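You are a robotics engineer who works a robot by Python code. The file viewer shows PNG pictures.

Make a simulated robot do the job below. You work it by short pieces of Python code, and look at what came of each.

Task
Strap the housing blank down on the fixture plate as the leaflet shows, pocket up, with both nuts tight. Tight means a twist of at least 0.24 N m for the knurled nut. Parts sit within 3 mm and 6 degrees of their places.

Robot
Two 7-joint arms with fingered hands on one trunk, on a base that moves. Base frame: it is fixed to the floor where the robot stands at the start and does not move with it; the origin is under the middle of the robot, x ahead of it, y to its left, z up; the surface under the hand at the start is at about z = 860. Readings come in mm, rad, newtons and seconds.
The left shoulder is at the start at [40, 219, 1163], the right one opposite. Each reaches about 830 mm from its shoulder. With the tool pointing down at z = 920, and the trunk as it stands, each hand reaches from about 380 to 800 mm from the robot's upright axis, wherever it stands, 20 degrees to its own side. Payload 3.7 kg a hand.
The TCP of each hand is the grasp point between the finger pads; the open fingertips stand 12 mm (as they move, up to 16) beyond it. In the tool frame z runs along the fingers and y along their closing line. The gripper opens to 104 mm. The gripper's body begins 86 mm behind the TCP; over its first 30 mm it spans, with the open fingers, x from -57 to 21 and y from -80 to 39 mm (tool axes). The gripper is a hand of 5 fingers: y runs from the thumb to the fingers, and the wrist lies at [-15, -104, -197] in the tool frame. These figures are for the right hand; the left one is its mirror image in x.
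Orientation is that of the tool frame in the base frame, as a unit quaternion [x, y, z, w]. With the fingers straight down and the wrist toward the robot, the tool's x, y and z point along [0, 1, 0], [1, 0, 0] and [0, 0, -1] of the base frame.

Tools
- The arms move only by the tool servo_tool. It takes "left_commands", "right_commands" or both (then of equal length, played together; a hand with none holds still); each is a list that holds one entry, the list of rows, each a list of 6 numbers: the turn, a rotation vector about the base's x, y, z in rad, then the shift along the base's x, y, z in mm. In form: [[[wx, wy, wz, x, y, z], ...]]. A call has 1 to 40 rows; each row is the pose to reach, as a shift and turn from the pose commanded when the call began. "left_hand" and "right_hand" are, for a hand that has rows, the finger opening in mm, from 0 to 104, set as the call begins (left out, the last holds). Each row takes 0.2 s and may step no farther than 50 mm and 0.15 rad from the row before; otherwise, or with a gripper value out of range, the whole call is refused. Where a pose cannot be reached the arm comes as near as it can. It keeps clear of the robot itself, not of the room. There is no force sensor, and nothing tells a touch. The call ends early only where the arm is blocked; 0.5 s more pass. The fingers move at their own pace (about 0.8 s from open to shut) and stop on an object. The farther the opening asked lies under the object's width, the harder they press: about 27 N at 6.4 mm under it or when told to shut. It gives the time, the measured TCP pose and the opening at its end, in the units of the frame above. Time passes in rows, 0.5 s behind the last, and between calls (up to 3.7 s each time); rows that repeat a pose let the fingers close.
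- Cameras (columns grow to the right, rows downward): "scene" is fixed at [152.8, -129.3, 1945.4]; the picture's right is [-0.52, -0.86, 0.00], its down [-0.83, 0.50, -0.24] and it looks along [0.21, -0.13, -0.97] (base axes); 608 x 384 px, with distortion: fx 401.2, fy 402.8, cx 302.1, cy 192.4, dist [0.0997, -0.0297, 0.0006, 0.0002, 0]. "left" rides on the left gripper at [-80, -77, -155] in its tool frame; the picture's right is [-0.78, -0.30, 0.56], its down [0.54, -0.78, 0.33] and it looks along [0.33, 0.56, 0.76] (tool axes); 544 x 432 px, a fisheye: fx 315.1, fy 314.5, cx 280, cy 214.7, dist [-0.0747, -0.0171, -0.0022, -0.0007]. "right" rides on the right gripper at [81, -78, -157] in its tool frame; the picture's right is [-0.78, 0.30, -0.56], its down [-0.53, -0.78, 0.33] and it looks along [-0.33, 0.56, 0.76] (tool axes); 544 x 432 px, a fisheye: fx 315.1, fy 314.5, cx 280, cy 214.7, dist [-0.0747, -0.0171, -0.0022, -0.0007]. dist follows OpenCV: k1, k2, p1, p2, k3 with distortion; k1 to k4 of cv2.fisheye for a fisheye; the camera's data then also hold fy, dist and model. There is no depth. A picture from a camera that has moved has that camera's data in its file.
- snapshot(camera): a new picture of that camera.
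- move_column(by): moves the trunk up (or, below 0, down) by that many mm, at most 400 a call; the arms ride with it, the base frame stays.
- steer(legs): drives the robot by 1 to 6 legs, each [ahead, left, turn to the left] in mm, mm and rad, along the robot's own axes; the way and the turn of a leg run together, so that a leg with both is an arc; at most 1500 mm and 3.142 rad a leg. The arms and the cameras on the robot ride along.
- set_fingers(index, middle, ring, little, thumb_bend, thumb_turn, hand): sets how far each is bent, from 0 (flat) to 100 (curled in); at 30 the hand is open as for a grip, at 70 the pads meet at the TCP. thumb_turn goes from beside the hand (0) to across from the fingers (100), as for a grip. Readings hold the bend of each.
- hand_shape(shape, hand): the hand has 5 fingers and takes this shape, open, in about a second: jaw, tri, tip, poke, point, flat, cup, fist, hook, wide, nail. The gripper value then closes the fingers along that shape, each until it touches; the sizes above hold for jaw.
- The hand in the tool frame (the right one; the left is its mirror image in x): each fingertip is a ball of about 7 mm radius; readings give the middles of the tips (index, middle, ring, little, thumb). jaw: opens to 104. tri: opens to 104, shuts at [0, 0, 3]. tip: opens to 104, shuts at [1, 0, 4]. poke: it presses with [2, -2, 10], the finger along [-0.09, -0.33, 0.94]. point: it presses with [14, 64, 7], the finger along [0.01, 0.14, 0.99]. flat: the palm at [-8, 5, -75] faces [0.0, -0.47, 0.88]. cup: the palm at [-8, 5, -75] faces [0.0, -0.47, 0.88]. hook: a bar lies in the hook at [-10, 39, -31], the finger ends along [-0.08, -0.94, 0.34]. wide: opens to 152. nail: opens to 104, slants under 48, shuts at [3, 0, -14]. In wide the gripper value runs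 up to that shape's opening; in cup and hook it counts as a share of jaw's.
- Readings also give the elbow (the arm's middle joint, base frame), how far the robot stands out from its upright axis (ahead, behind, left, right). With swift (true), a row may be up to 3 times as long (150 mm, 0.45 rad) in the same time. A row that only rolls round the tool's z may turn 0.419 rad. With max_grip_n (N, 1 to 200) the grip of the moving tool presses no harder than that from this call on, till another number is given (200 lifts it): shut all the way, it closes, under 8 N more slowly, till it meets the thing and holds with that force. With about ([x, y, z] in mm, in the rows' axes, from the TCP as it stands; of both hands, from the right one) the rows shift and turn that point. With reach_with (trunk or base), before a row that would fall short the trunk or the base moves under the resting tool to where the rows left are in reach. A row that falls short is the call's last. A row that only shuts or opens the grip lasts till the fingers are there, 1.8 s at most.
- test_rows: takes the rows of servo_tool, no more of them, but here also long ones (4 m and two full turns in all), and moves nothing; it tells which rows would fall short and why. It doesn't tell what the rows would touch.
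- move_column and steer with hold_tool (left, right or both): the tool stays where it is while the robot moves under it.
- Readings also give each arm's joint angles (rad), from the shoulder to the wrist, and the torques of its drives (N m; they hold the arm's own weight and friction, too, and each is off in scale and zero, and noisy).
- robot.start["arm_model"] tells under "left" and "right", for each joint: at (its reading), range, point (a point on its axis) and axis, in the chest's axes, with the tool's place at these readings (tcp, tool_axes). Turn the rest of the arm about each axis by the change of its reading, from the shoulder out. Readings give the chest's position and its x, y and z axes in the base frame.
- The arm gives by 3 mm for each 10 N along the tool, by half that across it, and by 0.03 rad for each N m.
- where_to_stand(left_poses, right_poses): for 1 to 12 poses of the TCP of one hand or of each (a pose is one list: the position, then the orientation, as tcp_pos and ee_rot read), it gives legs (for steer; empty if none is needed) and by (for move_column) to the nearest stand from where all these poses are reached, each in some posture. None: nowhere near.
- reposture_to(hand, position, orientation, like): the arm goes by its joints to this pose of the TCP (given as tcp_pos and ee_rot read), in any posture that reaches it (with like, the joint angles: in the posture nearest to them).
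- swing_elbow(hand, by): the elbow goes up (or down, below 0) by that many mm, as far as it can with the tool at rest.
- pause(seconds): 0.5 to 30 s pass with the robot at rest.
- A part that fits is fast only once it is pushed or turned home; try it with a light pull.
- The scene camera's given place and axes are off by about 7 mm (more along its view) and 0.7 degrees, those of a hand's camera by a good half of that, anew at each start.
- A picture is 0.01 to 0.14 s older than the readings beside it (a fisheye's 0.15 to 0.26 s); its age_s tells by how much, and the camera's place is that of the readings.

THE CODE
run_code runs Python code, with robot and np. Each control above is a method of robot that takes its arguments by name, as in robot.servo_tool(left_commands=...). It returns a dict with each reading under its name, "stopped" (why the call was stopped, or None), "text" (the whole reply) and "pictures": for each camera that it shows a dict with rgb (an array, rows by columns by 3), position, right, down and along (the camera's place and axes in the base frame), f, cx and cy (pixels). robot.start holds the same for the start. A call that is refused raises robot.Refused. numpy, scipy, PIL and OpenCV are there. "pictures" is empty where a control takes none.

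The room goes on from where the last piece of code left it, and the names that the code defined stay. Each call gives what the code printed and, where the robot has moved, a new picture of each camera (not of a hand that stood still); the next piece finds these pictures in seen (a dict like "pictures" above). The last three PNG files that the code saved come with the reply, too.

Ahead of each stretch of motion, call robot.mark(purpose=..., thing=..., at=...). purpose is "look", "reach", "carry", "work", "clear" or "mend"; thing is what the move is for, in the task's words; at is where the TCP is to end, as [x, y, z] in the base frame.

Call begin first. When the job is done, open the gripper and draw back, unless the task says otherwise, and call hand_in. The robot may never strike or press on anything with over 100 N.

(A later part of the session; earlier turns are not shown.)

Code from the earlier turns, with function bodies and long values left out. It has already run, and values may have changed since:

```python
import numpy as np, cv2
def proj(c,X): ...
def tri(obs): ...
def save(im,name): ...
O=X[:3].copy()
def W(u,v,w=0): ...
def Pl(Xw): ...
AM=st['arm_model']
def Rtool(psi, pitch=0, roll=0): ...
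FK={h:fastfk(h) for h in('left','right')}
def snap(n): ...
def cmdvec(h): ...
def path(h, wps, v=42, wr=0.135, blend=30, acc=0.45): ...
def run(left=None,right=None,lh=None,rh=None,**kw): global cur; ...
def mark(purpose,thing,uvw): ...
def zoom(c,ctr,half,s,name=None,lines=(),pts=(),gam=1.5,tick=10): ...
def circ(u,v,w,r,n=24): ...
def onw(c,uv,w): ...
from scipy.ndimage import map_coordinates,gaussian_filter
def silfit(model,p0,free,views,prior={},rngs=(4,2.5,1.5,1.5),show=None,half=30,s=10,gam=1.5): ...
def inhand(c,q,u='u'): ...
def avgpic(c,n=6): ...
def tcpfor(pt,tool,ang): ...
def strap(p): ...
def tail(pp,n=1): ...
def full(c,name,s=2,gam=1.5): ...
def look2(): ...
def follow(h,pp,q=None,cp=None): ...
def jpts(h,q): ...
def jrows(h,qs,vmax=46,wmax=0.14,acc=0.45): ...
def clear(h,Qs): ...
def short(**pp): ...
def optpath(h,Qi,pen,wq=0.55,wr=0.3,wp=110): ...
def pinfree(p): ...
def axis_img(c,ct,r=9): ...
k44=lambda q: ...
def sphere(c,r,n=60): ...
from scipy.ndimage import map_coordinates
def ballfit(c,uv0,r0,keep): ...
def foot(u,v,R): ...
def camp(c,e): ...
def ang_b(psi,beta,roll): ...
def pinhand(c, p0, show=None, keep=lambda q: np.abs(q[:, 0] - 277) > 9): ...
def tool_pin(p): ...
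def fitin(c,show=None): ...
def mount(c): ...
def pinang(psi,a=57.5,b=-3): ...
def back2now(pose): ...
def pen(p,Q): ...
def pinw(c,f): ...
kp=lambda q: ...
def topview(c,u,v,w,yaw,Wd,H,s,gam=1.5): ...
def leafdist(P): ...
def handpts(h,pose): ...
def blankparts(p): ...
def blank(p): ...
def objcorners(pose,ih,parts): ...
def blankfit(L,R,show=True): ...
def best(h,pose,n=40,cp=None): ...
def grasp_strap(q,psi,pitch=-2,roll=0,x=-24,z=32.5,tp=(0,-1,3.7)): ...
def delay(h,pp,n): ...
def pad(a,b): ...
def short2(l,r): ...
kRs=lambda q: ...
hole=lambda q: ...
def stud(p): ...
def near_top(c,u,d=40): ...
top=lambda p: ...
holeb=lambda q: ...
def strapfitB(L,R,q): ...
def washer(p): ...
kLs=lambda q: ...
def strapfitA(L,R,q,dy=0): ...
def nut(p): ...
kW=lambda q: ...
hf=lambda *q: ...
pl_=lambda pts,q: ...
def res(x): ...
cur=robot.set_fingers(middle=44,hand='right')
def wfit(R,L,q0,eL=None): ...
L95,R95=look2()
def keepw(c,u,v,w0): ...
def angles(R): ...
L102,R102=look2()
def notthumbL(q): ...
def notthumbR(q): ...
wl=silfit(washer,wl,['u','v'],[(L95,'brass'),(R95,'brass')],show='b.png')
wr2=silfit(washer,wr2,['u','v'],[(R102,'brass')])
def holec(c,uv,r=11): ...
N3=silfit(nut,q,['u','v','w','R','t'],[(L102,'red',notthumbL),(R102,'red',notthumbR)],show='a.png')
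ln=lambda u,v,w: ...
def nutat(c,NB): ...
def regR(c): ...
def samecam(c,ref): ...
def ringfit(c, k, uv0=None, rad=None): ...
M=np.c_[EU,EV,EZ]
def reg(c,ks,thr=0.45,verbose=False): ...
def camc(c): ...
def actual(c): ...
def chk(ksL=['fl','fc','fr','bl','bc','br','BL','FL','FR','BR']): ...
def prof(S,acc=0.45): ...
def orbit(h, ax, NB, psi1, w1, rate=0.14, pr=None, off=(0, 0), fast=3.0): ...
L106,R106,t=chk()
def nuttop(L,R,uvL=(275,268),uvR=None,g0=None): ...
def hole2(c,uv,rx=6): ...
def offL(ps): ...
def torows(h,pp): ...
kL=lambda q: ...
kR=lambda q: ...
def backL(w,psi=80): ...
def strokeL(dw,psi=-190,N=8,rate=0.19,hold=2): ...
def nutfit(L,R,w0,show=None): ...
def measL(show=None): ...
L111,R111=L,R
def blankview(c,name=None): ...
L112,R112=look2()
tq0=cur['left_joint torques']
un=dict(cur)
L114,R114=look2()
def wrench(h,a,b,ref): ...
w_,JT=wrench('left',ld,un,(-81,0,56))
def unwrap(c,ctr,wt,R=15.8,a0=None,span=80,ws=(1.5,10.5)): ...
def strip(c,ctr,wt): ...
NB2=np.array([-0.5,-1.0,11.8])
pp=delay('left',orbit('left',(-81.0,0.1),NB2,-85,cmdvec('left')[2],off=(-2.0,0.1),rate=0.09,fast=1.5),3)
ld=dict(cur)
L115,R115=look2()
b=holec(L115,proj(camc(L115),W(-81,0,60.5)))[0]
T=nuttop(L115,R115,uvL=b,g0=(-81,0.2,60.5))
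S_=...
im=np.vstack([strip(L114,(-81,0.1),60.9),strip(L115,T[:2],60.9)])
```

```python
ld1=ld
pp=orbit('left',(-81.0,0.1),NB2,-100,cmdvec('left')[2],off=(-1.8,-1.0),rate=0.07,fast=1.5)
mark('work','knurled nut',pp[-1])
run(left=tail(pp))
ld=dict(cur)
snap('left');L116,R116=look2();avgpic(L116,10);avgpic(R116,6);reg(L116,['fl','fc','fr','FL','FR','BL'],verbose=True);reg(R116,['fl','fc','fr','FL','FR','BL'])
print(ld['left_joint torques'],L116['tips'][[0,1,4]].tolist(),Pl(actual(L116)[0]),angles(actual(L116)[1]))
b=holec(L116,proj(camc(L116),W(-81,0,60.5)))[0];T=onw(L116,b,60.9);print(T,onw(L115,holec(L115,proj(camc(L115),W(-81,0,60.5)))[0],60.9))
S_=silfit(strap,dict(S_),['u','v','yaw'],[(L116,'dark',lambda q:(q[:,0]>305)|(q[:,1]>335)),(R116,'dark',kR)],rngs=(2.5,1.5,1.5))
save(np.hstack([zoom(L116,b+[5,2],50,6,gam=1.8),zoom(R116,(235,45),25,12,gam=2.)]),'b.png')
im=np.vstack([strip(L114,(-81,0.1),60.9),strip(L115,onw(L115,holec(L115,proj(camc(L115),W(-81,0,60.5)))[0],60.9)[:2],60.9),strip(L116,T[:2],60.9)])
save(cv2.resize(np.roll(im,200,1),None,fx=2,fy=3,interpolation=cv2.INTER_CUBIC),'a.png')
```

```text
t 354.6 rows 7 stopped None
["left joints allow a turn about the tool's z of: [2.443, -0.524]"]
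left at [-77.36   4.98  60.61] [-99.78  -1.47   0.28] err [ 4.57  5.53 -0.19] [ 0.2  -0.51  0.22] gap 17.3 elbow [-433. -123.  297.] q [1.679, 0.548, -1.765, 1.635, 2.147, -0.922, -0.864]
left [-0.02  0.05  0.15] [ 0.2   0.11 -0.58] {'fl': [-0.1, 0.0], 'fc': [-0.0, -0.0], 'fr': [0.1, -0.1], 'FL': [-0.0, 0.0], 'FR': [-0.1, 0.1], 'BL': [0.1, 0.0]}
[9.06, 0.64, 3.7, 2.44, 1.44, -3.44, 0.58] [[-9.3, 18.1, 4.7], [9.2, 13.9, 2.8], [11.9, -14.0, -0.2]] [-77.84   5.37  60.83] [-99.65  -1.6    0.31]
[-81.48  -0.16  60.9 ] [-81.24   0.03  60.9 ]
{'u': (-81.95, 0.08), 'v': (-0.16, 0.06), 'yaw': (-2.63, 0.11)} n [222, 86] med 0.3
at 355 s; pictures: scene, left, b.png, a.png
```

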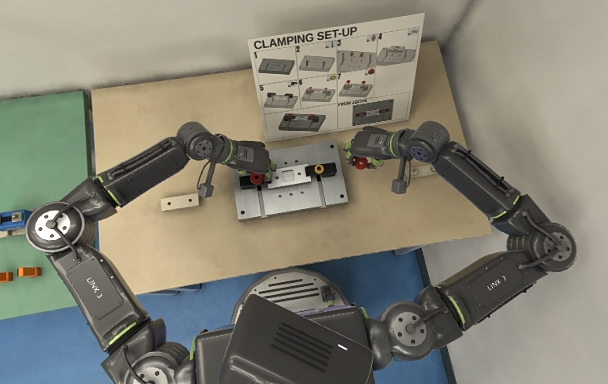

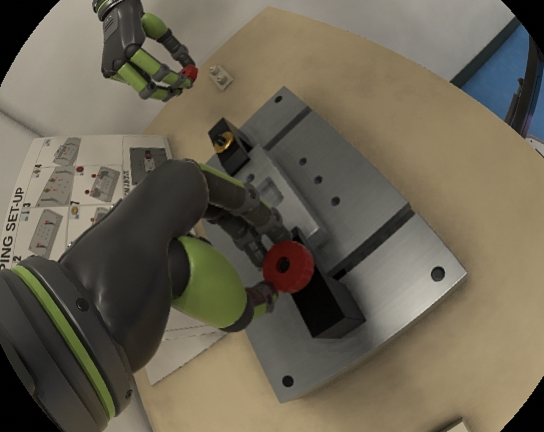

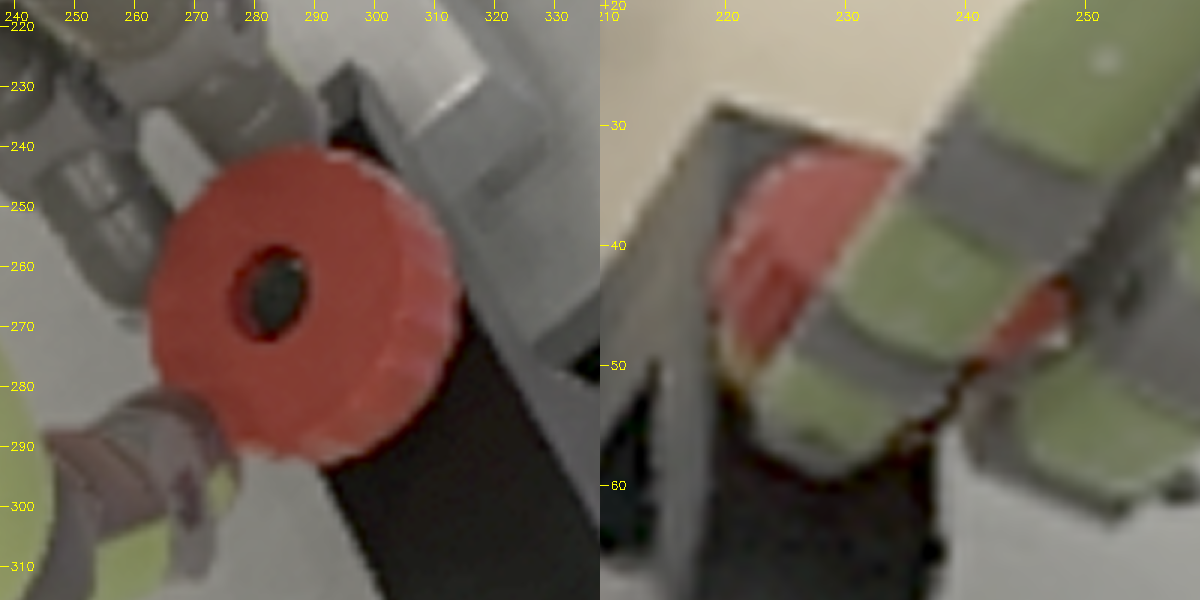

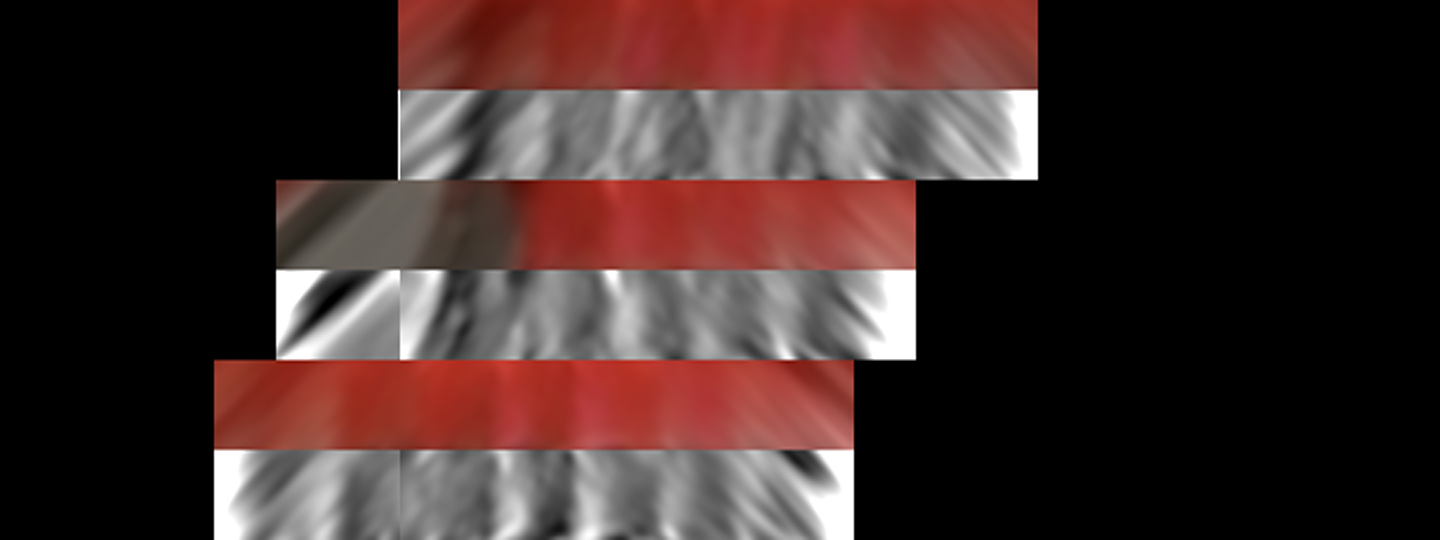

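```python
np.set_printoptions(precision=3,suppress=True,linewidth=160)
ld2=ld
for i in range(3):
    r=robot.pause(seconds=0.5);print(r['left_joint torques'],r['right_joint torques'])
run(left=[cmdvec('left')]*2,lh=45)
un2=dict(cur);print(un2['left_joint torques'])
for i in range(2):
    r=robot.pause(seconds=0.5);print(r['left_joint torques'])
w_,JT=wrench('left',ld2,un2,(-81.3,0,56))
snap('left');L117,R117=look2();avgpic(L117,10);avgpic(R117,6);reg(L117,['fl','fc','fr','FL','FR','BL']);reg(R117,['fl','fc','fr','FL','FR','BL'])
print(Pl(actual(L117)[0]),angles(actual(L117)[1]),L117['tips'][[0,1,4]].tolist())
b=holec(L117,proj(camc(L117),W(-81,0,60.5)))[0];T=onw(L117,b,60.9);print(T)
im=np.vstack([strip(L114,(-81,0.1),60.9),strip(L116,(-81.4,-0.1),60.9),strip(L117,T[:2],60.9)])
save(cv2.resize(np.roll(im,200,1),None,fx=2,fy=3,interpolation=cv2.INTER_CUBIC),'a.png')
```

```text
[10.44, 0.17, 4.58, 0.73, 0.89, -1.28, 0.28] [13.55, 1.7, 7.82, -0.79, 0.4, 0.67, -0.12]
[10.14, 0.07, 5.19, 0.73, 0.79, -0.61, 0.14] [14.1, 1.62, 8.0, -0.71, 0.36, 0.67, -0.05]
[10.04, 0.08, 4.96, 0.08, 0.7, -0.77, 0.01] [14.13, 1.81, 7.59, -0.54, 0.36, 0.62, -0.01]
t 357.9 rows 2 stopped None
["left joints allow a turn about the tool's z of: [2.443, -0.524]"]
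left at [-81.701  -0.816  59.708] [-99.892  -1.035  -0.312] err [ 0.23  -0.271 -1.092] [-0.313  0.019  0.108] gap 45.2 elbow [-432. -124.  297.] q [1.679, 0.548, -1.768, 1.641, 2.145, -0.932, -0.853]
[11.1, 0.03, 6.04, -0.49, 0.49, 0.59, -0.06]
[11.03, 0.23, 6.24, -0.35, 0.49, 0.55, -0.04]
[11.01, 0.11, 6.22, -0.46, 0.5, 0.56, -0.05]
F [-11.4 -12.3   3.2] T [-0.18  0.48 -0.08] sd [0.93 1.03 0.82 0.21 0.19 0.17] res [ 0.48  1.12 -0.57  0.52  0.06  0.1  -0.08]
[-81.053  -1.161  59.981] [-99.85   -1.039  -0.219] [[-10.0, 28.5, 3.8], [8.2, 30.1, 3.7], [-0.5, -31.0, 2.6]]
[-81.218   0.077  60.9  ]
at 359 s; pictures: scene, left, a.png
```

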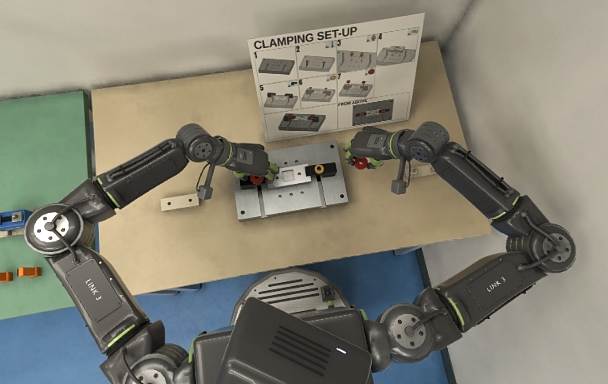

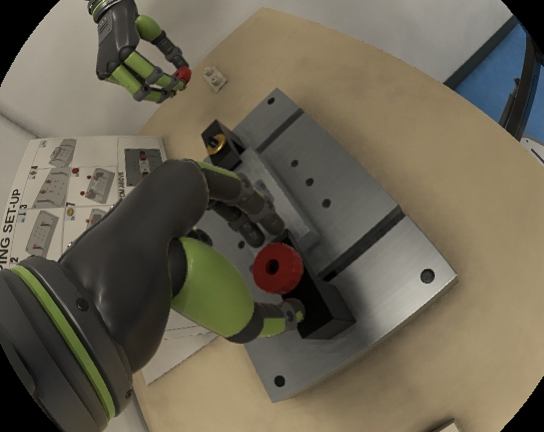

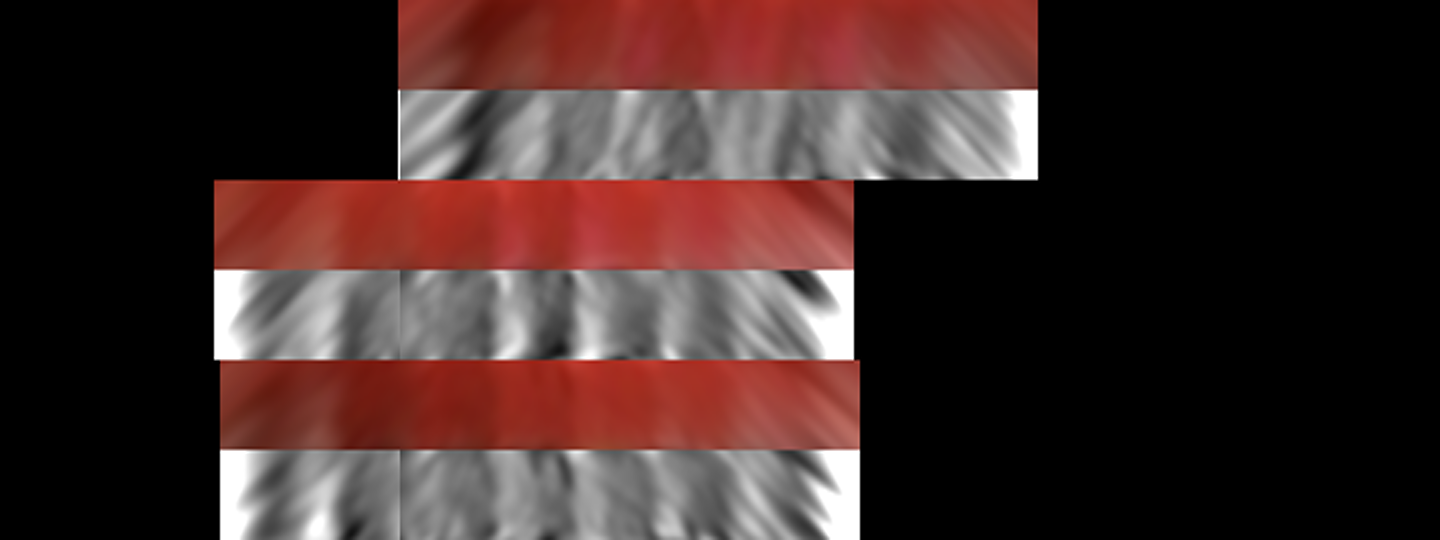

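```python
def jt(h,q,tcp,a,ref):
    Rb=np.array(a['chest axes']).T;t,R,Ps,As=FK[h](np.array(q)[None]);Pw=(Ps[0]-t[0])@Rb.T+np.array(tcp);Aw=As[0]@Rb.T
    return (Pw-W(*ref))@M/1000,Aw@M,M.T@Rb@R[0]
def gravA(h,q,a):
    # regressor: point masses on upper arm, forearm, hand
    Rb=np.array(a['chest axes']).T;t,R,Ps,As=FK[h](np.array(q)[None]);P=Ps[0]@Rb.T/1000;A=As[0]@Rb.T;Rt=Rb@R[0];t=Rb@t[0]/1000;g_=np.array([0,0,9.81])
    cols=[]
    for pt,n in((P[3],3),(P[5],4),(t,7)):cols.append([A[j]@np.cross(pt-P[j],g_) if j<n else 0 for j in range(7)])
    for k in range(3):cols.append([A[j]@np.cross(Rt[:,k]*0.1,g_) for j in range(7)])
    return np.c_[np.array(cols).T,np.eye(7)]
UN={'left':[([1.805,-0.026,-1.897,1.48,1.644,-1.904,2.826],tq0),(un['left_joint angles'],un['left_joint torques']),(un2['left_joint angles'],[11.05,0.12,6.17,-0.43,0.49,0.56,-0.05])]}
sg=np.array([0.4,0.4,0.3,0.3,0.06,0.06,0.04])
def gravfit(h):
    A=np.vstack([gravA(h,q,cur)/sg[:,None] for q,t in UN[h]]);y=np.concatenate([np.array(t)/sg for q,t in UN[h]])
    pr=np.diag([1/3]*3+[1/2]*3+[1/1.5]*4+[1/0.3]*3);x=np.linalg.lstsq(np.vstack([A,pr]),np.r_[y,np.zeros(13)],rcond=None)[0]
    print(x,'\nres',((A@x-y).reshape(-1,7)*sg));return x
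GX={'left':gravfit('left')}
def load(h,a,ref):
    b={h+'_joint torques':gravA(h,a[h+'_joint angles'],a)@GX[h]};print('d',np.array(a[h+'_joint torques'])-b[h+'_joint torques']);return wrench(h,a,b,ref)
w1,J1=load('left',ld1,(-81.3,0,56));print(J1)
w2,J2=load('left',ld2,(-81.3,0,56))
```

```text
[ 1.208  1.576  0.209  0.033  0.726 -0.711  0.255 -0.107 -0.266  0.104  0.094 -0.053 -0.087] 
res [[ 0.008  0.143 -0.106  0.122 -0.014  0.091  0.031]
 [-0.008  0.01   0.212 -0.216 -0.147 -0.082  0.012]
 [-0.018 -0.145 -0.095  0.09   0.158 -0.007 -0.042]]
d [-0.4   -1.417 -0.074  1.889  0.423 -0.699 -0.146]
F [-0.2 -3.9  0.8] T [ 0.    0.16 -0.39] sd [1.   1.01 0.89 0.21 0.2  0.19] res [-0.11  0.33 -0.04  0.05  0.02  0.02 -0.03]
[[ 0.001  0.214  0.401  1.    -0.007  0.001]
 [-0.346  0.199  0.042 -0.002 -0.21   0.978]
 [ 0.244  0.082  0.386  0.549 -0.817 -0.174]
 [ 0.117 -0.42  -0.043 -0.269  0.024 -0.963]
 [ 0.081 -0.149  0.051 -0.885 -0.401  0.237]
 [ 0.168  0.123  0.09   0.458 -0.841  0.29 ]
 [ 0.019 -0.035  0.012 -0.618 -0.067  0.783]]
d [-1.996  0.651 -2.372  2.777  0.789 -3.986  0.662]
F [-11.4 -11.9   2.9] T [-0.14  0.55 -0.02] sd [0.93 1.03 0.82 0.21 0.19 0.17] res [ 0.47  1.19 -0.62  0.46  0.08  0.1  -0.1 ]
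at 359 s; pictures: none, as the robot has not moved
```

```python
c0=cmdvec('left');s=prof(18/4.5)
def twistrows(h,ctr,deg,push,n=None):
    c0=cmdvec(h);s=prof(deg/4.5);out=[];sgn=-1 if h=='left' else -1
    for x in s:
        ps=c0[3]-deg*x;a=np.radians(-deg*x);Rr=np.array([[np.cos(a),-np.sin(a)],[np.sin(a),np.cos(a)]])
        p=np.array(ctr)+Rr@(c0[:2]-np.array(ctr));xa=(M.T@Rtool(ps,0,0))[:2,0]
        out.append(np.r_[p-xa*push*x,c0[2],ps,c0[4:]])
    return np.array(out)
pp=delay('left',twistrows('left',(-81.2-0.9,0.1+0.6),18,3.5),3);print(np.round(pp[2:,:4],1))
mark('work','knurled nut',pp[-1])
run(left=pp,lh=20,max_grip_n=200)
ld3=dict(cur)
snap('left');L118,R118=look2();avgpic(L118,8);reg(L118,['fl','fc','fr','FL','FR','BL']);reg(R118,['fl','fc','fr','FL','FR','BL'])
print(ld3['left_joint torques'],L118['tips'][[0,1,4]].tolist(),Pl(actual(L118)[0]),angles(actual(L118)[1]))
w3,J3=load('left',ld3,(-81.3,0,56))
b=holec(L118,proj(camc(L118),W(-81,0,60.5)))[0];T=onw(L118,b,60.9);print(T,inhand(L118,dict(u=T[0],v=T[1],w=T[2]))[0])
save(np.hstack([zoom(L118,b+[5,2],50,6,gam=1.8),zoom(R118,(235,45),25,12,gam=2.)]),'b.png')
im=np.vstack([strip(L116,(-81.4,-0.1),60.9),strip(L117,(-81.2,0.1),60.9),strip(L118,T[:2],60.9)])
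save(cv2.resize(np.roll(im,200,1),None,fx=2,fy=3,interpolation=cv2.INTER_CUBIC),'a.png')
```

```text
[[ -81.9   -0.5   60.8 -100. ]
 [ -82.    -0.7   60.8 -100.8]
 [ -82.1   -1.2   60.8 -103.2]
 [ -82.5   -1.9   60.8 -107. ]
 [ -82.9   -2.6   60.8 -111. ]
 [ -83.5   -3.2   60.8 -114.8]
 [ -83.8   -3.5   60.8 -117.2]
 [ -84.    -3.6   60.8 -118. ]]
t 362.0 rows 10 stopped None
["left joints allow a turn about the tool's z of: [2.094, -0.873]"]
left at [-82.311   1.091  59.908] [-117.299   -0.884    0.267] err [ 1.656  4.718 -0.892] [ 0.291 -0.022  0.701] gap 25.9 elbow [-412. -112.  281.] q [1.637, 0.475, -1.707, 1.499, 2.244, -1.155, -1.187]
[11.45, 0.62, 5.48, 2.1, 1.63, -2.78, 0.15] [[-8.0, 20.3, 4.1], [9.5, 18.0, 2.7], [-2.0, -20.6, 2.0]] [-81.325  -0.245  60.008] [-116.949   -1.338    0.284]
d [ 0.092  0.647 -0.428  2.308  0.754 -3.075  0.234]
F [-8.8 -8.6  5.6] T [-0.03  0.29 -0.44] sd [0.89 1.05 0.79 0.21 0.19 0.16] res [ 0.29  0.58 -0.36  0.18  0.05  0.05 -0.05]
[-81.642  -0.019  60.9  ] [ 0.062 -0.363 -0.9  ]
at 362 s; pictures: scene, left, b.png, a.png
```

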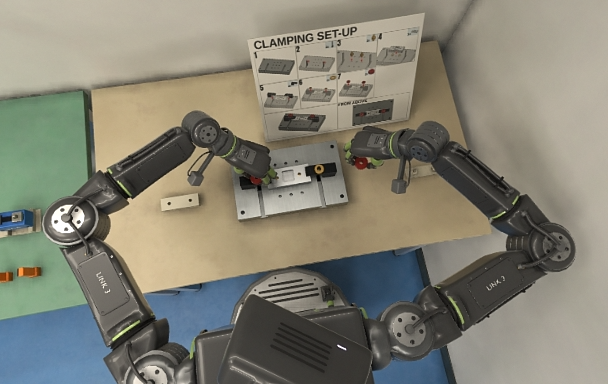

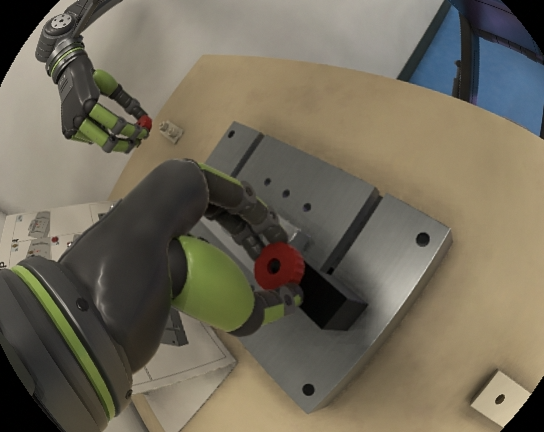

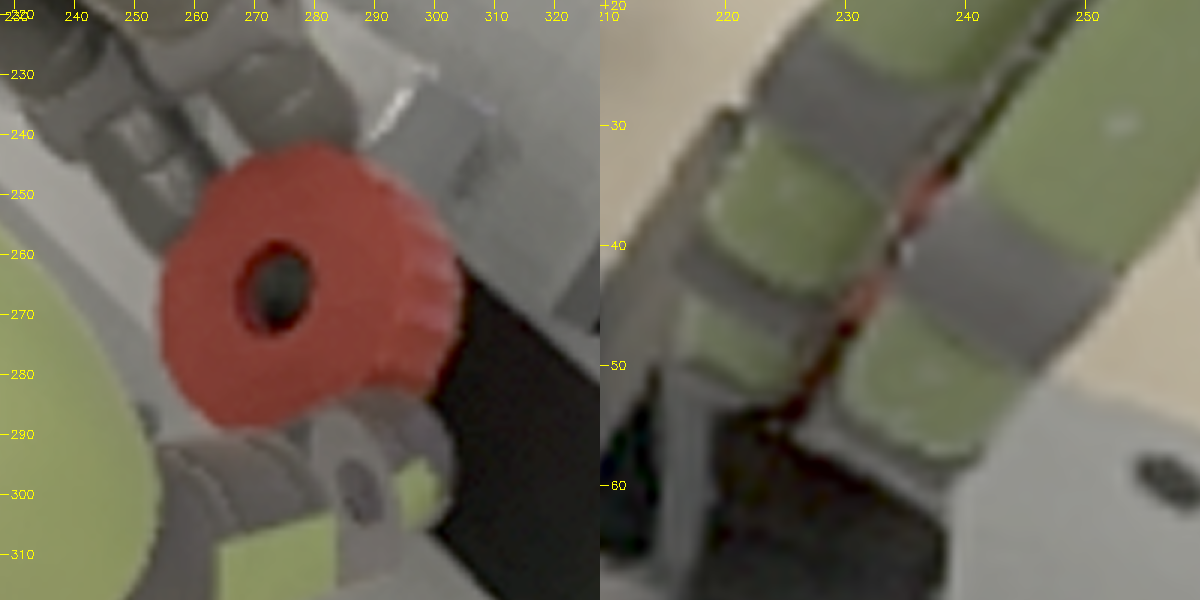

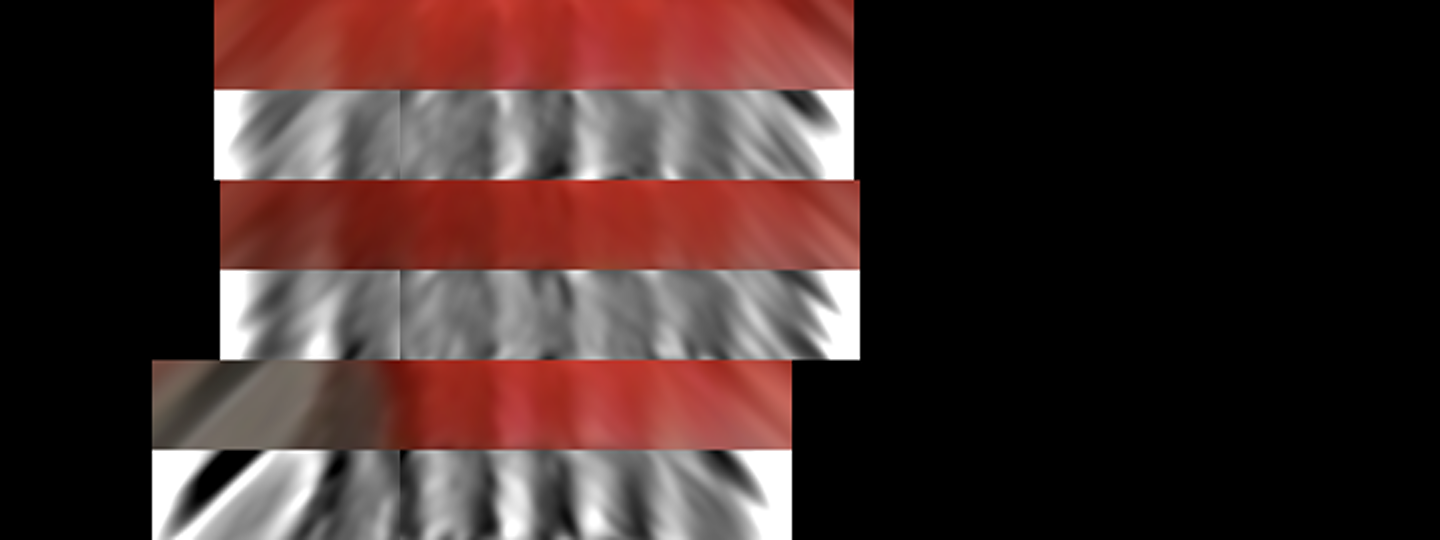

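```python
c0=cmdvec('left');tg=c0.copy();tg[:2]=[-82.3,0]
mark('clear','knurled nut',tg)
run(left=[c0*0.5+tg*0.5,tg],lh=48)
un3=dict(cur);print(un3['left_joint torques'])
wrench('left',ld3,un3,(-81.3,0,56))
UN['left'].append((un3['left_joint angles'],un3['left_joint torques']))
snap('left');L119,R119=look2();avgpic(R119,4);reg(L119,['fl','fc','fr','FL','FR','BL']);reg(R119,['fl','fc','fr','FL','FR','BL'])
print(Pl(actual(L119)[0]),angles(actual(L119)[1]))
S_=silfit(strap,dict(S_),['u','v','yaw'],[(L119,'dark',lambda q:(q[:,0]>312)|(q[:,1]>335)),(R119,'dark',lambda q:((q[:,0]<212)&(q[:,1]>55))|(q[:,1]>69))],rngs=(2.5,1.5,1.5),show='c.png',half=70,s=4)
# the right nut in the right hand, seen by both cameras
hR=holec(R119,(280.7,275.2))[0];print(hR)
p,R=actual(R119);g0=Pl(p+R@np.array([0.5,-1.5,0]));print(g0,proj(camc(L115),W(*g0)))
save(np.hstack([zoom(c,g0,20,10,gam=1.5,pts=[g0]) for c in(L115,L116,L119)]),'a.png')
```

```text
t 362.9 rows 2 stopped None
["left joints allow a turn about the tool's z of: [2.094, -0.873]"]
left at [-82.311   0.237  60.208] [-118.07    -0.92    -0.087] err [-0.011  0.237 -0.592] [-0.039  0.112 -0.07 ] gap 46.3 elbow [-409. -107.  284.] q [1.632, 0.461, -1.702, 1.475, 2.25, -1.176, -1.201]
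[11.13, -0.01, 5.82, -0.45, 0.64, 0.12, -0.12]
F [-8.2 -9.1  5.9] T [-0.    0.2  -0.34] sd [0.89 1.05 0.79 0.21 0.19 0.16] res [ 0.09  0.38 -0.18  0.09  0.03  0.03 -0.03]
[-81.795  -1.703  60.85 ] [-118.032   -1.065   -0.145]
{'u': (-81.82, 0.08), 'v': (0.29, 0.11), 'yaw': (-2.34, 0.19)} n [136, 65] med 0.3
[280.843 275.604]
[184.238 -17.214  97.506] [223.655  33.565]
at 363 s; pictures: scene, left, c.png, a.png
```

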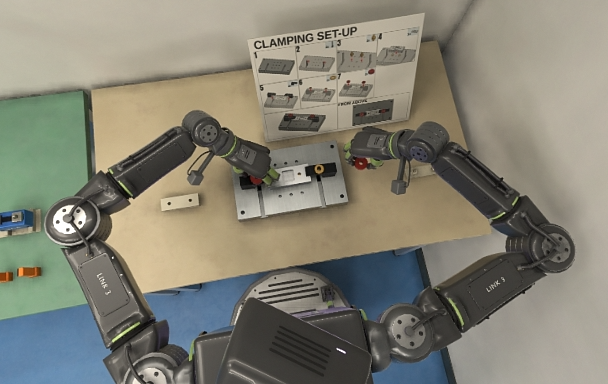

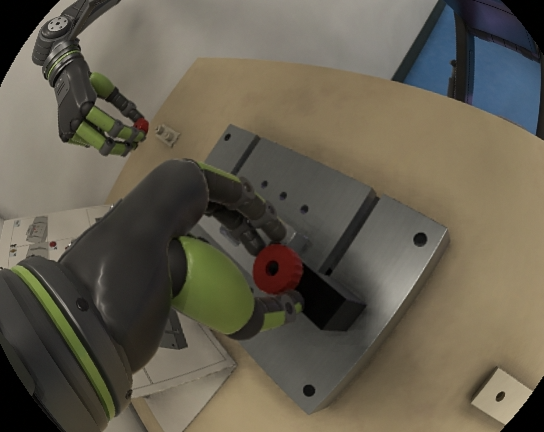

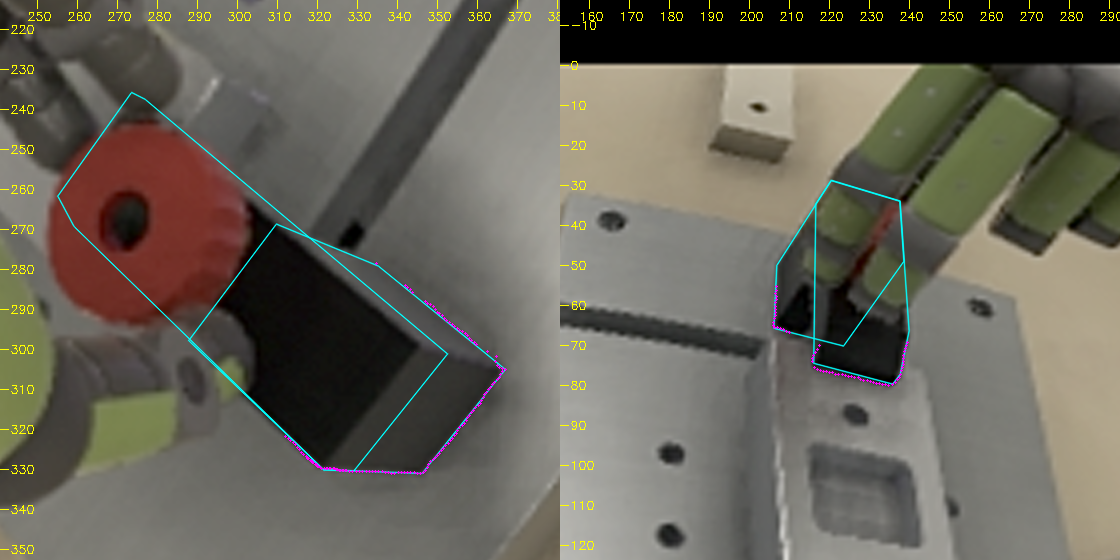

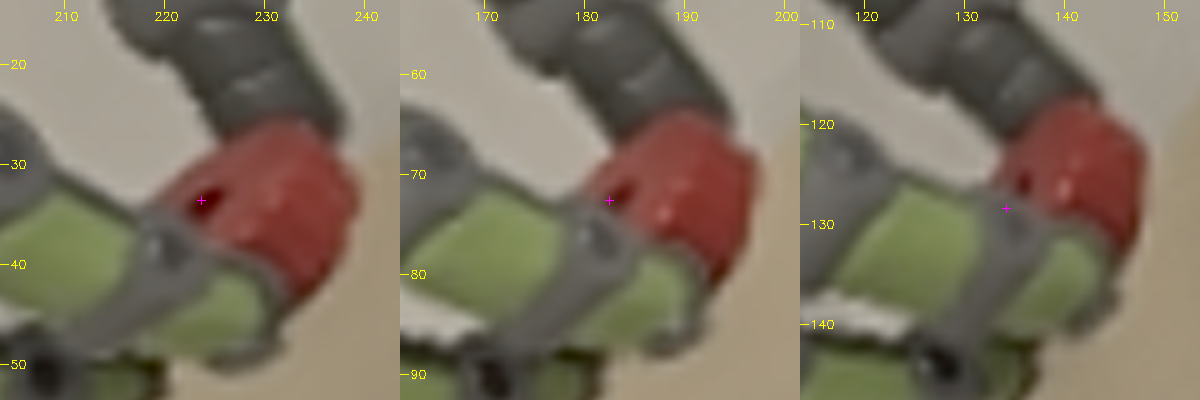

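```python
for Lx,Rx,uv in((L115,R115,(223.9,33.8)),(L116,R116,(183.8,72.2))):
    T=tri([(camc(Lx),np.array(uv)),(camc(Rx),holec(Rx,(280.7,275.2))[0])]);p,R=actual(Rx);print(R.T@(T[0]-p),T[1])
print(R119['tips'][[0,1,4]])
p,R=actual(R119);cc=camc(R119)
for z in(-1,0,1,2):
    P=onw(R119,hR,Pl(p)[2]-z);print(R.T@(W(*P)-p))
q=dict(N3);q.update(u=g0[0],v=g0[1],w=g0[2]-11.7,tu=0,tv=0,R=16.4,t=11.7)
nr=silfit(nut,q,['u','v','w','tu','tv'],[(R115,'red',lambda q:~((q[:,1]>291)&(q[:,0]<280))),(L115,'red',lambda q:(q[:,1]<32)|(q[:,0]>233.5))],prior={'tu':3,'tv':3},show='a.png')
ih=inhand(R115,nr);print(ih[0],ih[0]+ih[1][:,2]*11.7,np.degrees(ih[1][:2,2]))
AXR=(81.7,-0.5)
hr=tcpfor((AXR[0],AXR[1],64),(0.5,-1.0,12.5),(190,0,0))
pr=path('right',[np.r_[110,-4,104,150,0,0],np.r_[hr[:2],90,183,0,0],hr],v=10,blend=8)
l0=cmdvec('left')
pl=tail(path('left',[dict(p=l0+[0,0,42,0,0,0],v=18),(-185,-15,100,-58,-1,0)],v=30,blend=20))
pr=tail(delay('right',pr,2));print(len(pl),len(pr),short2(pl,pr))
pp=np.vstack([pr,[np.r_[82,0,64,ps,0,0] for ps in np.arange(190,-100,-10)]])
rg=np.array(AM['right']['range'])
for p_,o in list(zip(pp,follow('right',pp)))[::3]:
    print(np.round(p_[:4]),np.round(o[0],2),round(o[1],4),np.round(o[2]),np.round(o[3]),round(np.minimum(o[0]-rg[:,0],rg[:,1]-o[0]).min(),2))
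a_,b_=pad(pl,pr)
print([round(min(np.linalg.norm(x-y) for x in handpts('left',i).values() for y in handpts('right',j).values())) for i,j in zip(a_,b_)])
```

```text
[ 1.125 -1.186 -0.192] [array([-0.698,  0.102]), array([-1.291,  0.181])]
[ 2.109 -1.61   0.136] [array([-1.144,  0.33 ]), array([-2.315,  0.184])]
[[  8.9  16.6   4.1]
 [ -8.   17.3   3.6]
 [  1.8 -22.3   3.5]]
[ 1.142 -1.859 -0.997]
[ 0.615 -1.375  0.001]
[ 0.088 -0.892  1.   ]
[-0.439 -0.409  1.999]
{'u': (183.97, 0.09), 'v': (-15.13, 0.14), 'w': (85.46, 0.16), 'tu': (0.57, 0.62), 'tv': (-0.02, 0.79)} n [166, 45] med 0.11
[-0.225 -0.48  11.994] [-0.092 -0.534  0.294] [ 0.655 -0.262]
13 23 ['every row is in reach']
[185. -15. 100.  58.] [ 1.41  1.27 -1.29  1.96  1.8  -1.1  -0.38] 0.0 [ 448. -296.  258.] [282. -58. 297.] 0.55
[180. -14. 100.  65.] [ 1.41  1.24 -1.28  1.92  1.87 -1.14 -0.51] 0.0 [ 444. -286.  256.] [281. -45. 298.] 0.6
[161. -12. 101.  87.] [ 1.41  1.09 -1.27  1.76  2.03 -1.33 -0.9 ] 0.0 [ 423. -245.  250.] [266.  -1. 299.] 0.68
[143.  -9. 102. 110.] [ 1.43  0.92 -1.26  1.6   2.1  -1.55 -1.22] 0.0 [ 392. -201.  246.] [236.  41. 300.] 0.46
[124.  -6. 103. 133.] [ 1.45  0.75 -1.28  1.45  2.12 -1.77 -1.51] 0.0 [ 354. -162.  246.] [191.  76. 301.] 0.24
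[105.  -4. 102. 155.] [ 1.49  0.59 -1.33  1.34  2.09 -1.96 -1.81] 0.0 [ 312. -132.  251.] [135.  98. 299.] 0.05
[ 86.  -2.  92. 178.] [ 1.67  0.46 -1.67  1.28  2.18 -1.95 -2.2 ] 0.0 [ 273. -113.  296.] [ 74. 103. 289.] 0.05
[ 81.  -2.  76. 190.] [ 1.69  0.4  -1.77  1.28  2.15 -1.96 -2.4 ] 0.0 [ 256. -107.  303.] [ 48.  99. 274.] 0.05
[ 82.   0.  64. 180.] [ 1.67  0.43 -1.77  1.27  2.18 -1.89 -2.28] 0.0 [ 265. -109.  295.] [ 67. 104. 261.] 0.12
[ 82.   0.  64. 150.] [ 1.66  0.57 -1.75  1.34  2.29 -1.66 -1.88] 0.0 [ 305. -128.  292.] [121.  98. 261.] 0.35
[ 82.   0.  64. 120.] [ 1.69  0.74 -1.77  1.52  2.31 -1.33 -1.45] 0.0 [ 351. -160.  294.] [165.  65. 261.] 0.55
[82.  0. 64. 90.] [ 1.76  0.89 -1.86  1.75  2.18 -0.97 -0.94] 0.0 [ 386. -195.  305.] [186.  15. 261.] 0.68
[82.  0. 64. 60.] [ 1.94  0.96 -2.07  1.99  1.78 -0.67 -0.15] 0.0 [ 400. -220.  333.] [180. -39. 261.] 0.5
[82.  0. 64. 30.] [ 2.04  0.91 -2.17  2.17  1.16 -0.76  0.92] 0.0 [ 392. -217.  354.] [147. -83. 261.] 0.35
[82.  0. 64.  0.] [ 2.01  0.78 -2.1   2.23  0.99 -1.15  1.62] 0.0 [ 361. -186.  361.] [  97. -104.  261.] 0.28
[ 82.   0.  64. -30.] [ 1.97  0.59 -2.05  2.16  1.13 -1.5   2.12] 0.0 [ 312. -149.  367.] [ 43. -98. 261.] 0.36
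[ 82.   0.  64. -60.] [ 1.92  0.44 -1.99  1.97  1.38 -1.73  2.51] 0.0 [ 268. -124.  362.] [ -1. -65. 261.] 0.28
[ 82.   0.  64. -90.] [ 1.86  0.34 -1.96  1.73  1.63 -1.88  2.86] 0.0 [ 241. -110.  349.] [-22. -15. 261.] 0.13
[182, 180, 180, 193, 205, 211, 217, 225, 229, 231, 229, 223, 215, 208, 202, 197, 193, 191, 189, 191, 194, 195, 195]
at 363 s; pictures: scene, a.png
```

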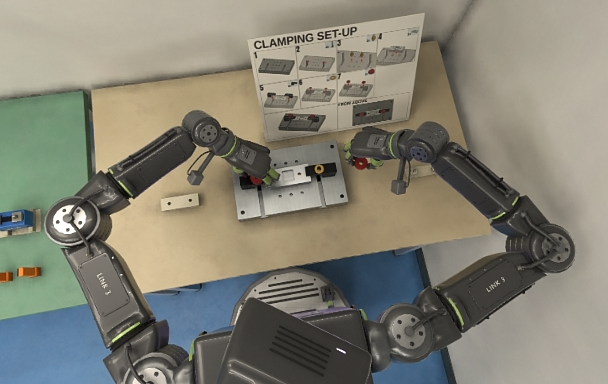

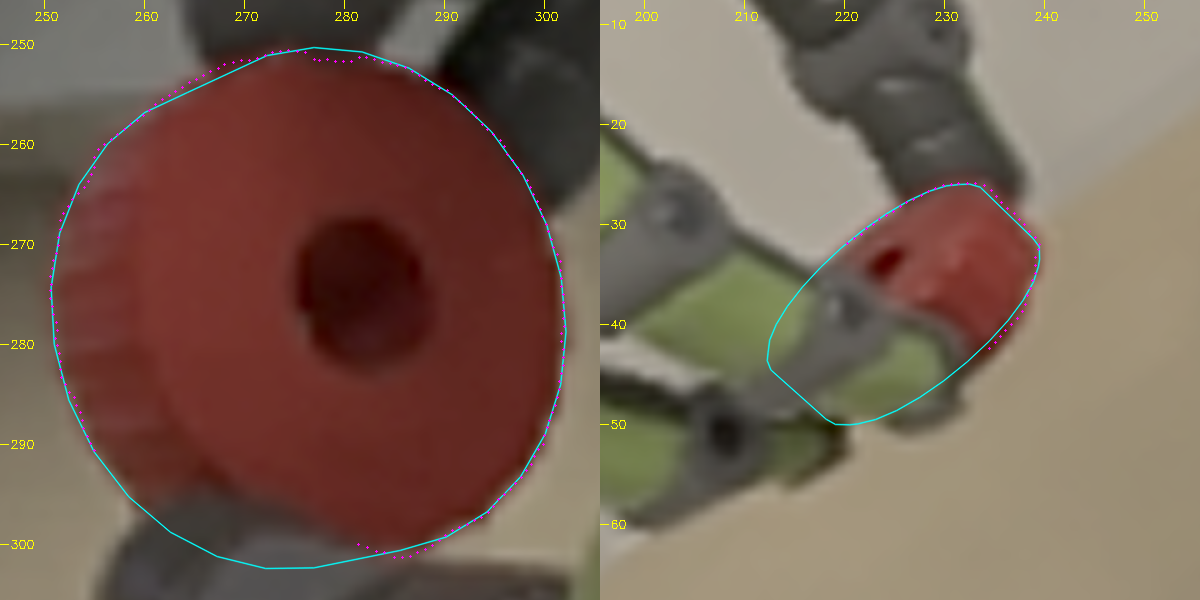

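```python
NBR=np.array([0.4,-1.1,12.0])
hr=tcpfor((AXR[0],AXR[1],65),NBR,(188,0,0));hr[:2]+=[1.0,0.3]
pr=tail(delay('right',path('right',[np.r_[112,-4,104,150,0,0],np.r_[hr[:2],90,182,0,0],hr],v=10,blend=8),2))
print(short2(pl,pr))
mark('carry','knurled nut',hr)
run(left=pl,right=pr)
snap('left');L120,R120=look2();avgpic(L120,3);avgpic(R120,3)
ALL=['fl','fc','fr','bl','bc','br','BL','FL','FR','BR']
reg(L120,['fl','fc','fr','FL','FR'],verbose=True);reg(R120,['bl','bc','br','BR','FR','BL'],verbose=True)
print(nutat(R120,NBR),angles(actual(R120)[1]),holec(R120,(280.7,275.2)),Pl(actual(R120)[0])-cmdvec('right')[:3])
full(L120,'a.png');full(R120,'b.png')
save(np.hstack([zoom(R120,(82,0,62),40,7,gam=1.7),zoom(L120,(82,0,62),28,10,gam=1.7)]),'c.png')
```

```text
['every row is in reach']
t 368.4 rows 23 stopped None
["left joints allow a turn about the tool's z of: [3.142, -3.142]", "right joints allow a turn about the tool's z of: [2.443, -0.698]"]
left at [-183.998  -12.881  100.408] [-57.81   -1.356  -0.253] err [1.002 2.119 0.408] [-0.025 -0.436  0.191] gap 47.9 elbow [-527. -212.  356.] q [2.026, 0.927, -2.044, 2.089, 1.681, -0.686, 0.119]
right at [81.583 -0.654 77.208] [188.099  -0.143   0.179] err [-0.874  0.691  0.208] [-0.117 -0.197  0.099] gap 22.5 elbow [ 258. -109.  310.] q [1.717, 0.398, -1.813, 1.285, 2.185, -1.92, -2.382]
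left [ 0.077 -0.04   0.008] [ 0.28   0.503 -0.901] {'fl': [0.3, -0.1], 'fc': [-0.1, -0.0], 'fr': [-0.0, 0.1], 'FL': [-0.1, 0.0], 'FR': [-0.1, 0.1]}
right [-0.005 -0.028  0.008] [ 2.252  0.886 -1.587] {'bl': [-0.2, -0.1], 'bc': [0.0, -0.0], 'br': [0.2, 0.0], 'BR': [-0.1, 0.0], 'FR': [0.0, 0.1]}
[81.739 -0.841 64.274] [-172.034   -0.155    0.137] (array([280.441, 275.69 ]), np.float64(7.557991622161869)) [-0.994 -0.613 -0.724]
at 368 s; pictures: scene, right, left, a.png, b.png, c.png
```

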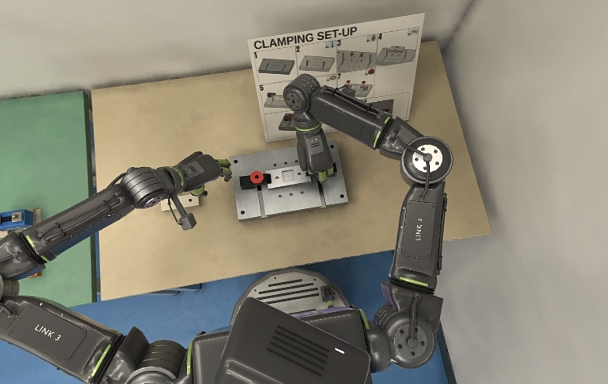

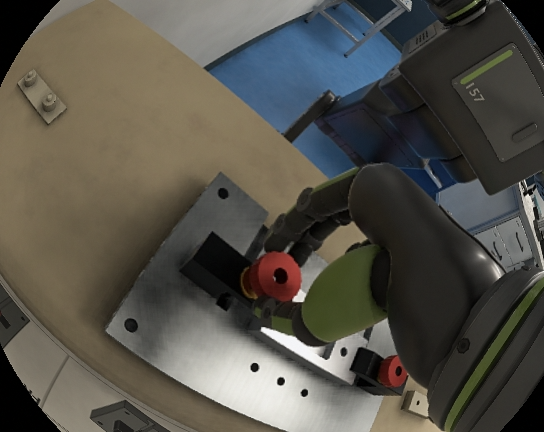

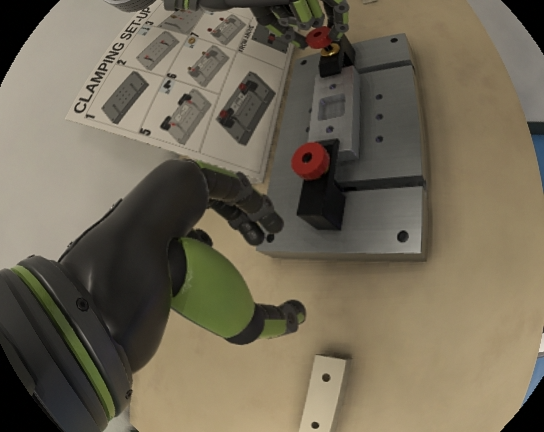

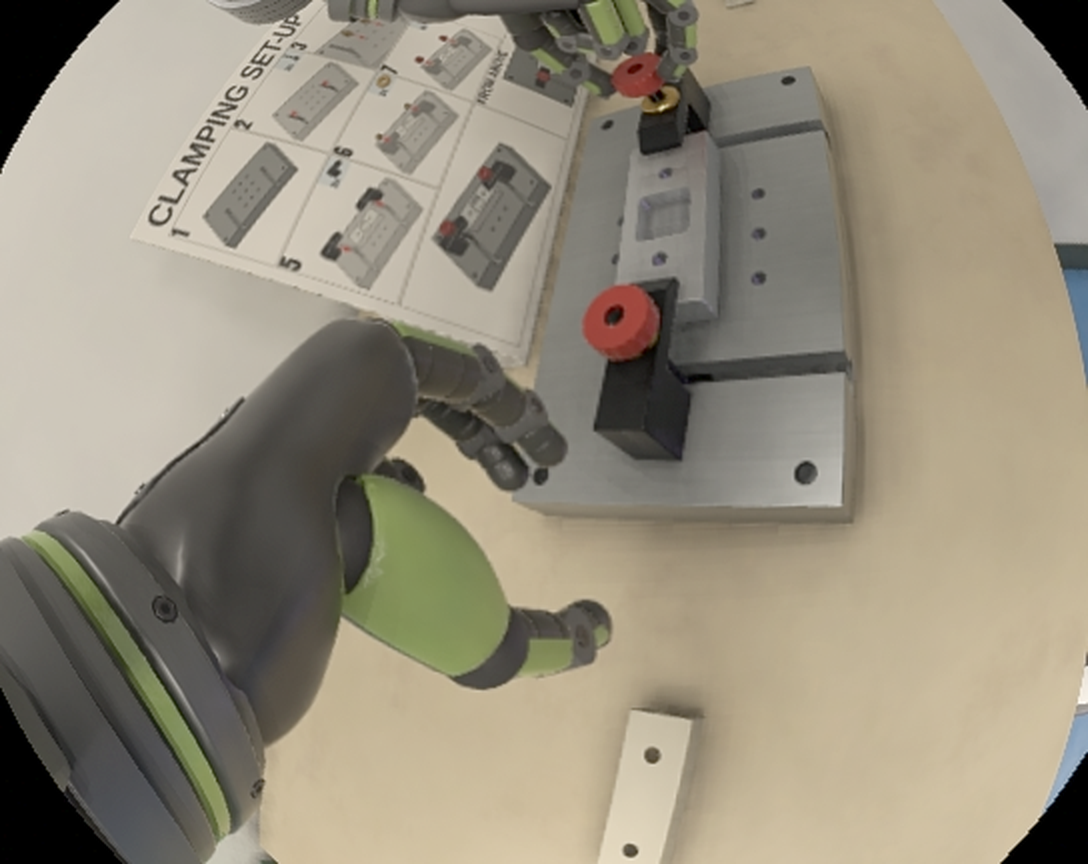

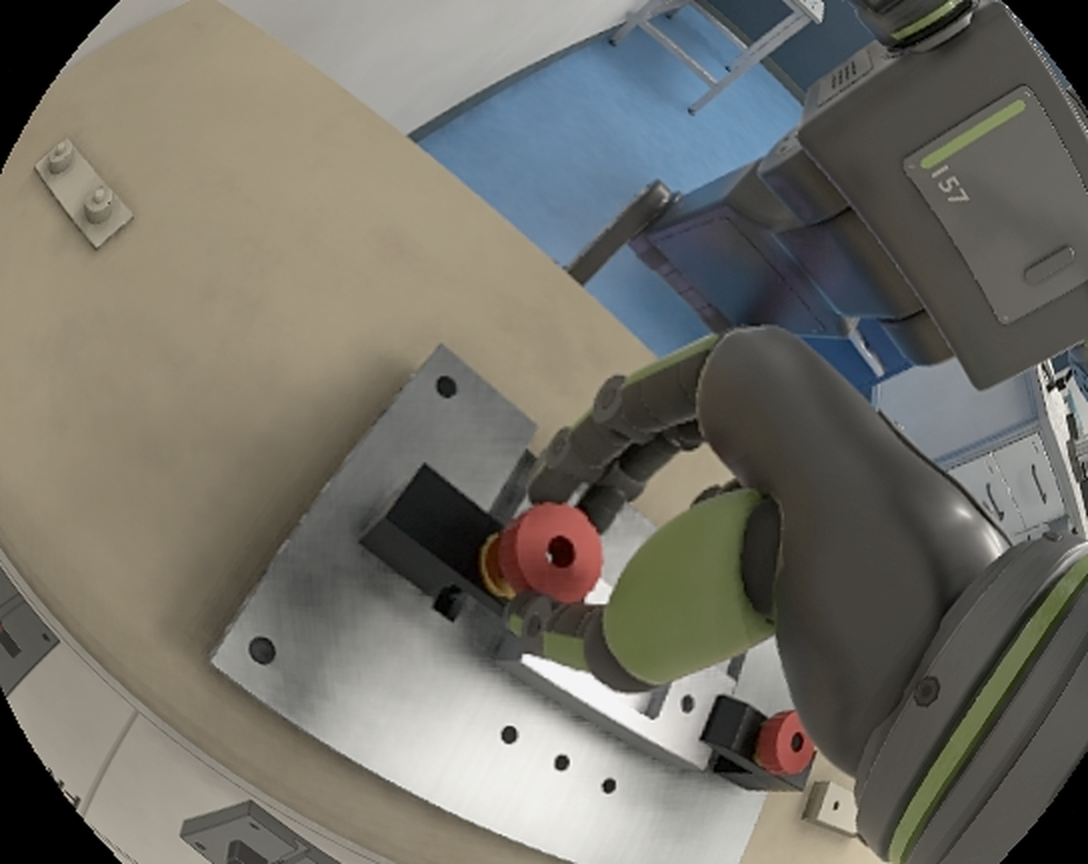

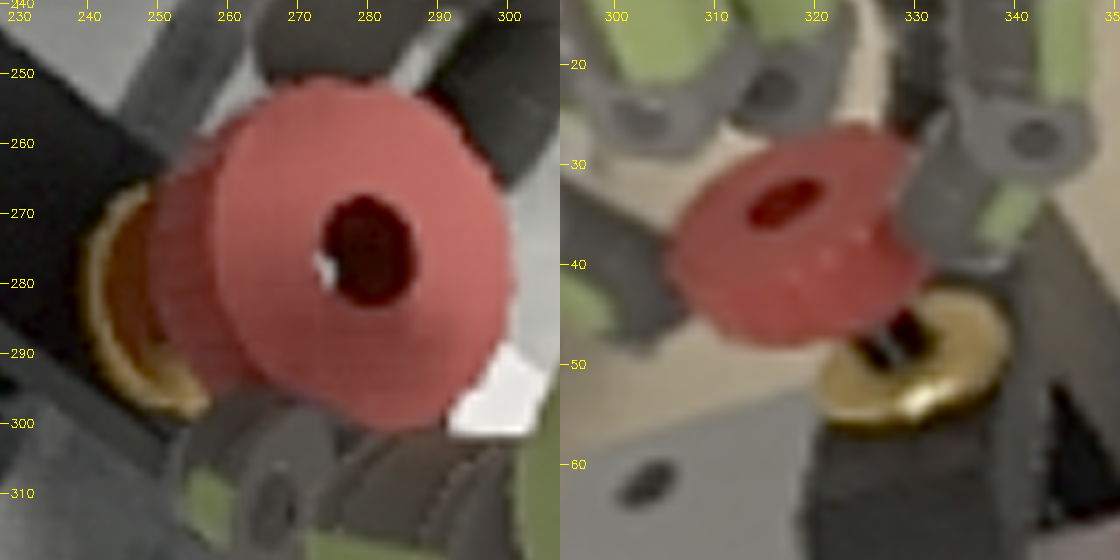

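```python
avgpic(R120,8);avgpic(L120,8)
save(np.hstack([zoom(R120,(-81.5,0,50),24,12,gam=2.2),zoom(L120,(-81.5,0,50),26,11,gam=2.2)[:576] if False else cv2.resize(zoom(L120,(-81.5,0,50),24,12,gam=2.2),(576,576))]),'a.png')
ln=[circ(-81.3,0,60.9,16),circ(-81.3,0,48.9,16),circ(-82,0.5,45.2,12.4),circ(-82,0.5,42,12.4)]
save(np.hstack([zoom(R120,(-81.5,0,50),24,12,gam=2.2,lines=ln),zoom(L120,(-81.5,0,50),24,12,gam=2.2,lines=ln)]),'b.png')
w5=silfit(washer,dict(wl),['u','v','w','t','R'],[(L95,'brass'),(R95,'brass')])
w6=silfit(washer,dict(wr2),['u','v','w','t','R'],[(R102,'brass'),(L106,'brass'),(L111,'brass'),(L114,'brass')],show='c.png',half=18,s=9)
T=tri([(camc(R120),holec(R120,(280.7,275.2))[0]),(camc(L120),np.array([317.2,34.0]))]);p,R=actual(R120);print(Pl(T[0]),T[1],R.T@(T[0]-p))
```

```text
{'u': (-82.48, 0.1), 'v': (0.31, 0.14), 'w': (43.43, 0.28), 't': (2.85, 0.49), 'R': (11.95, 0.12)} n [102, 86] med 0.42
{'u': (82.21, 0.1), 'v': (-0.88, 0.1), 'w': (46.93, 0.27), 't': (-4.31, 0.37), 'R': (11.58, 0.11)} n [82, 81, 61, 47] med 0.43
[81.731 -0.421 75.65 ] [array([-0.026,  0.338]), array([ 0.121, -0.12 ])] [ 0.477 -1.486  0.623]
at 368 s; pictures: a.png, b.png, c.png
```

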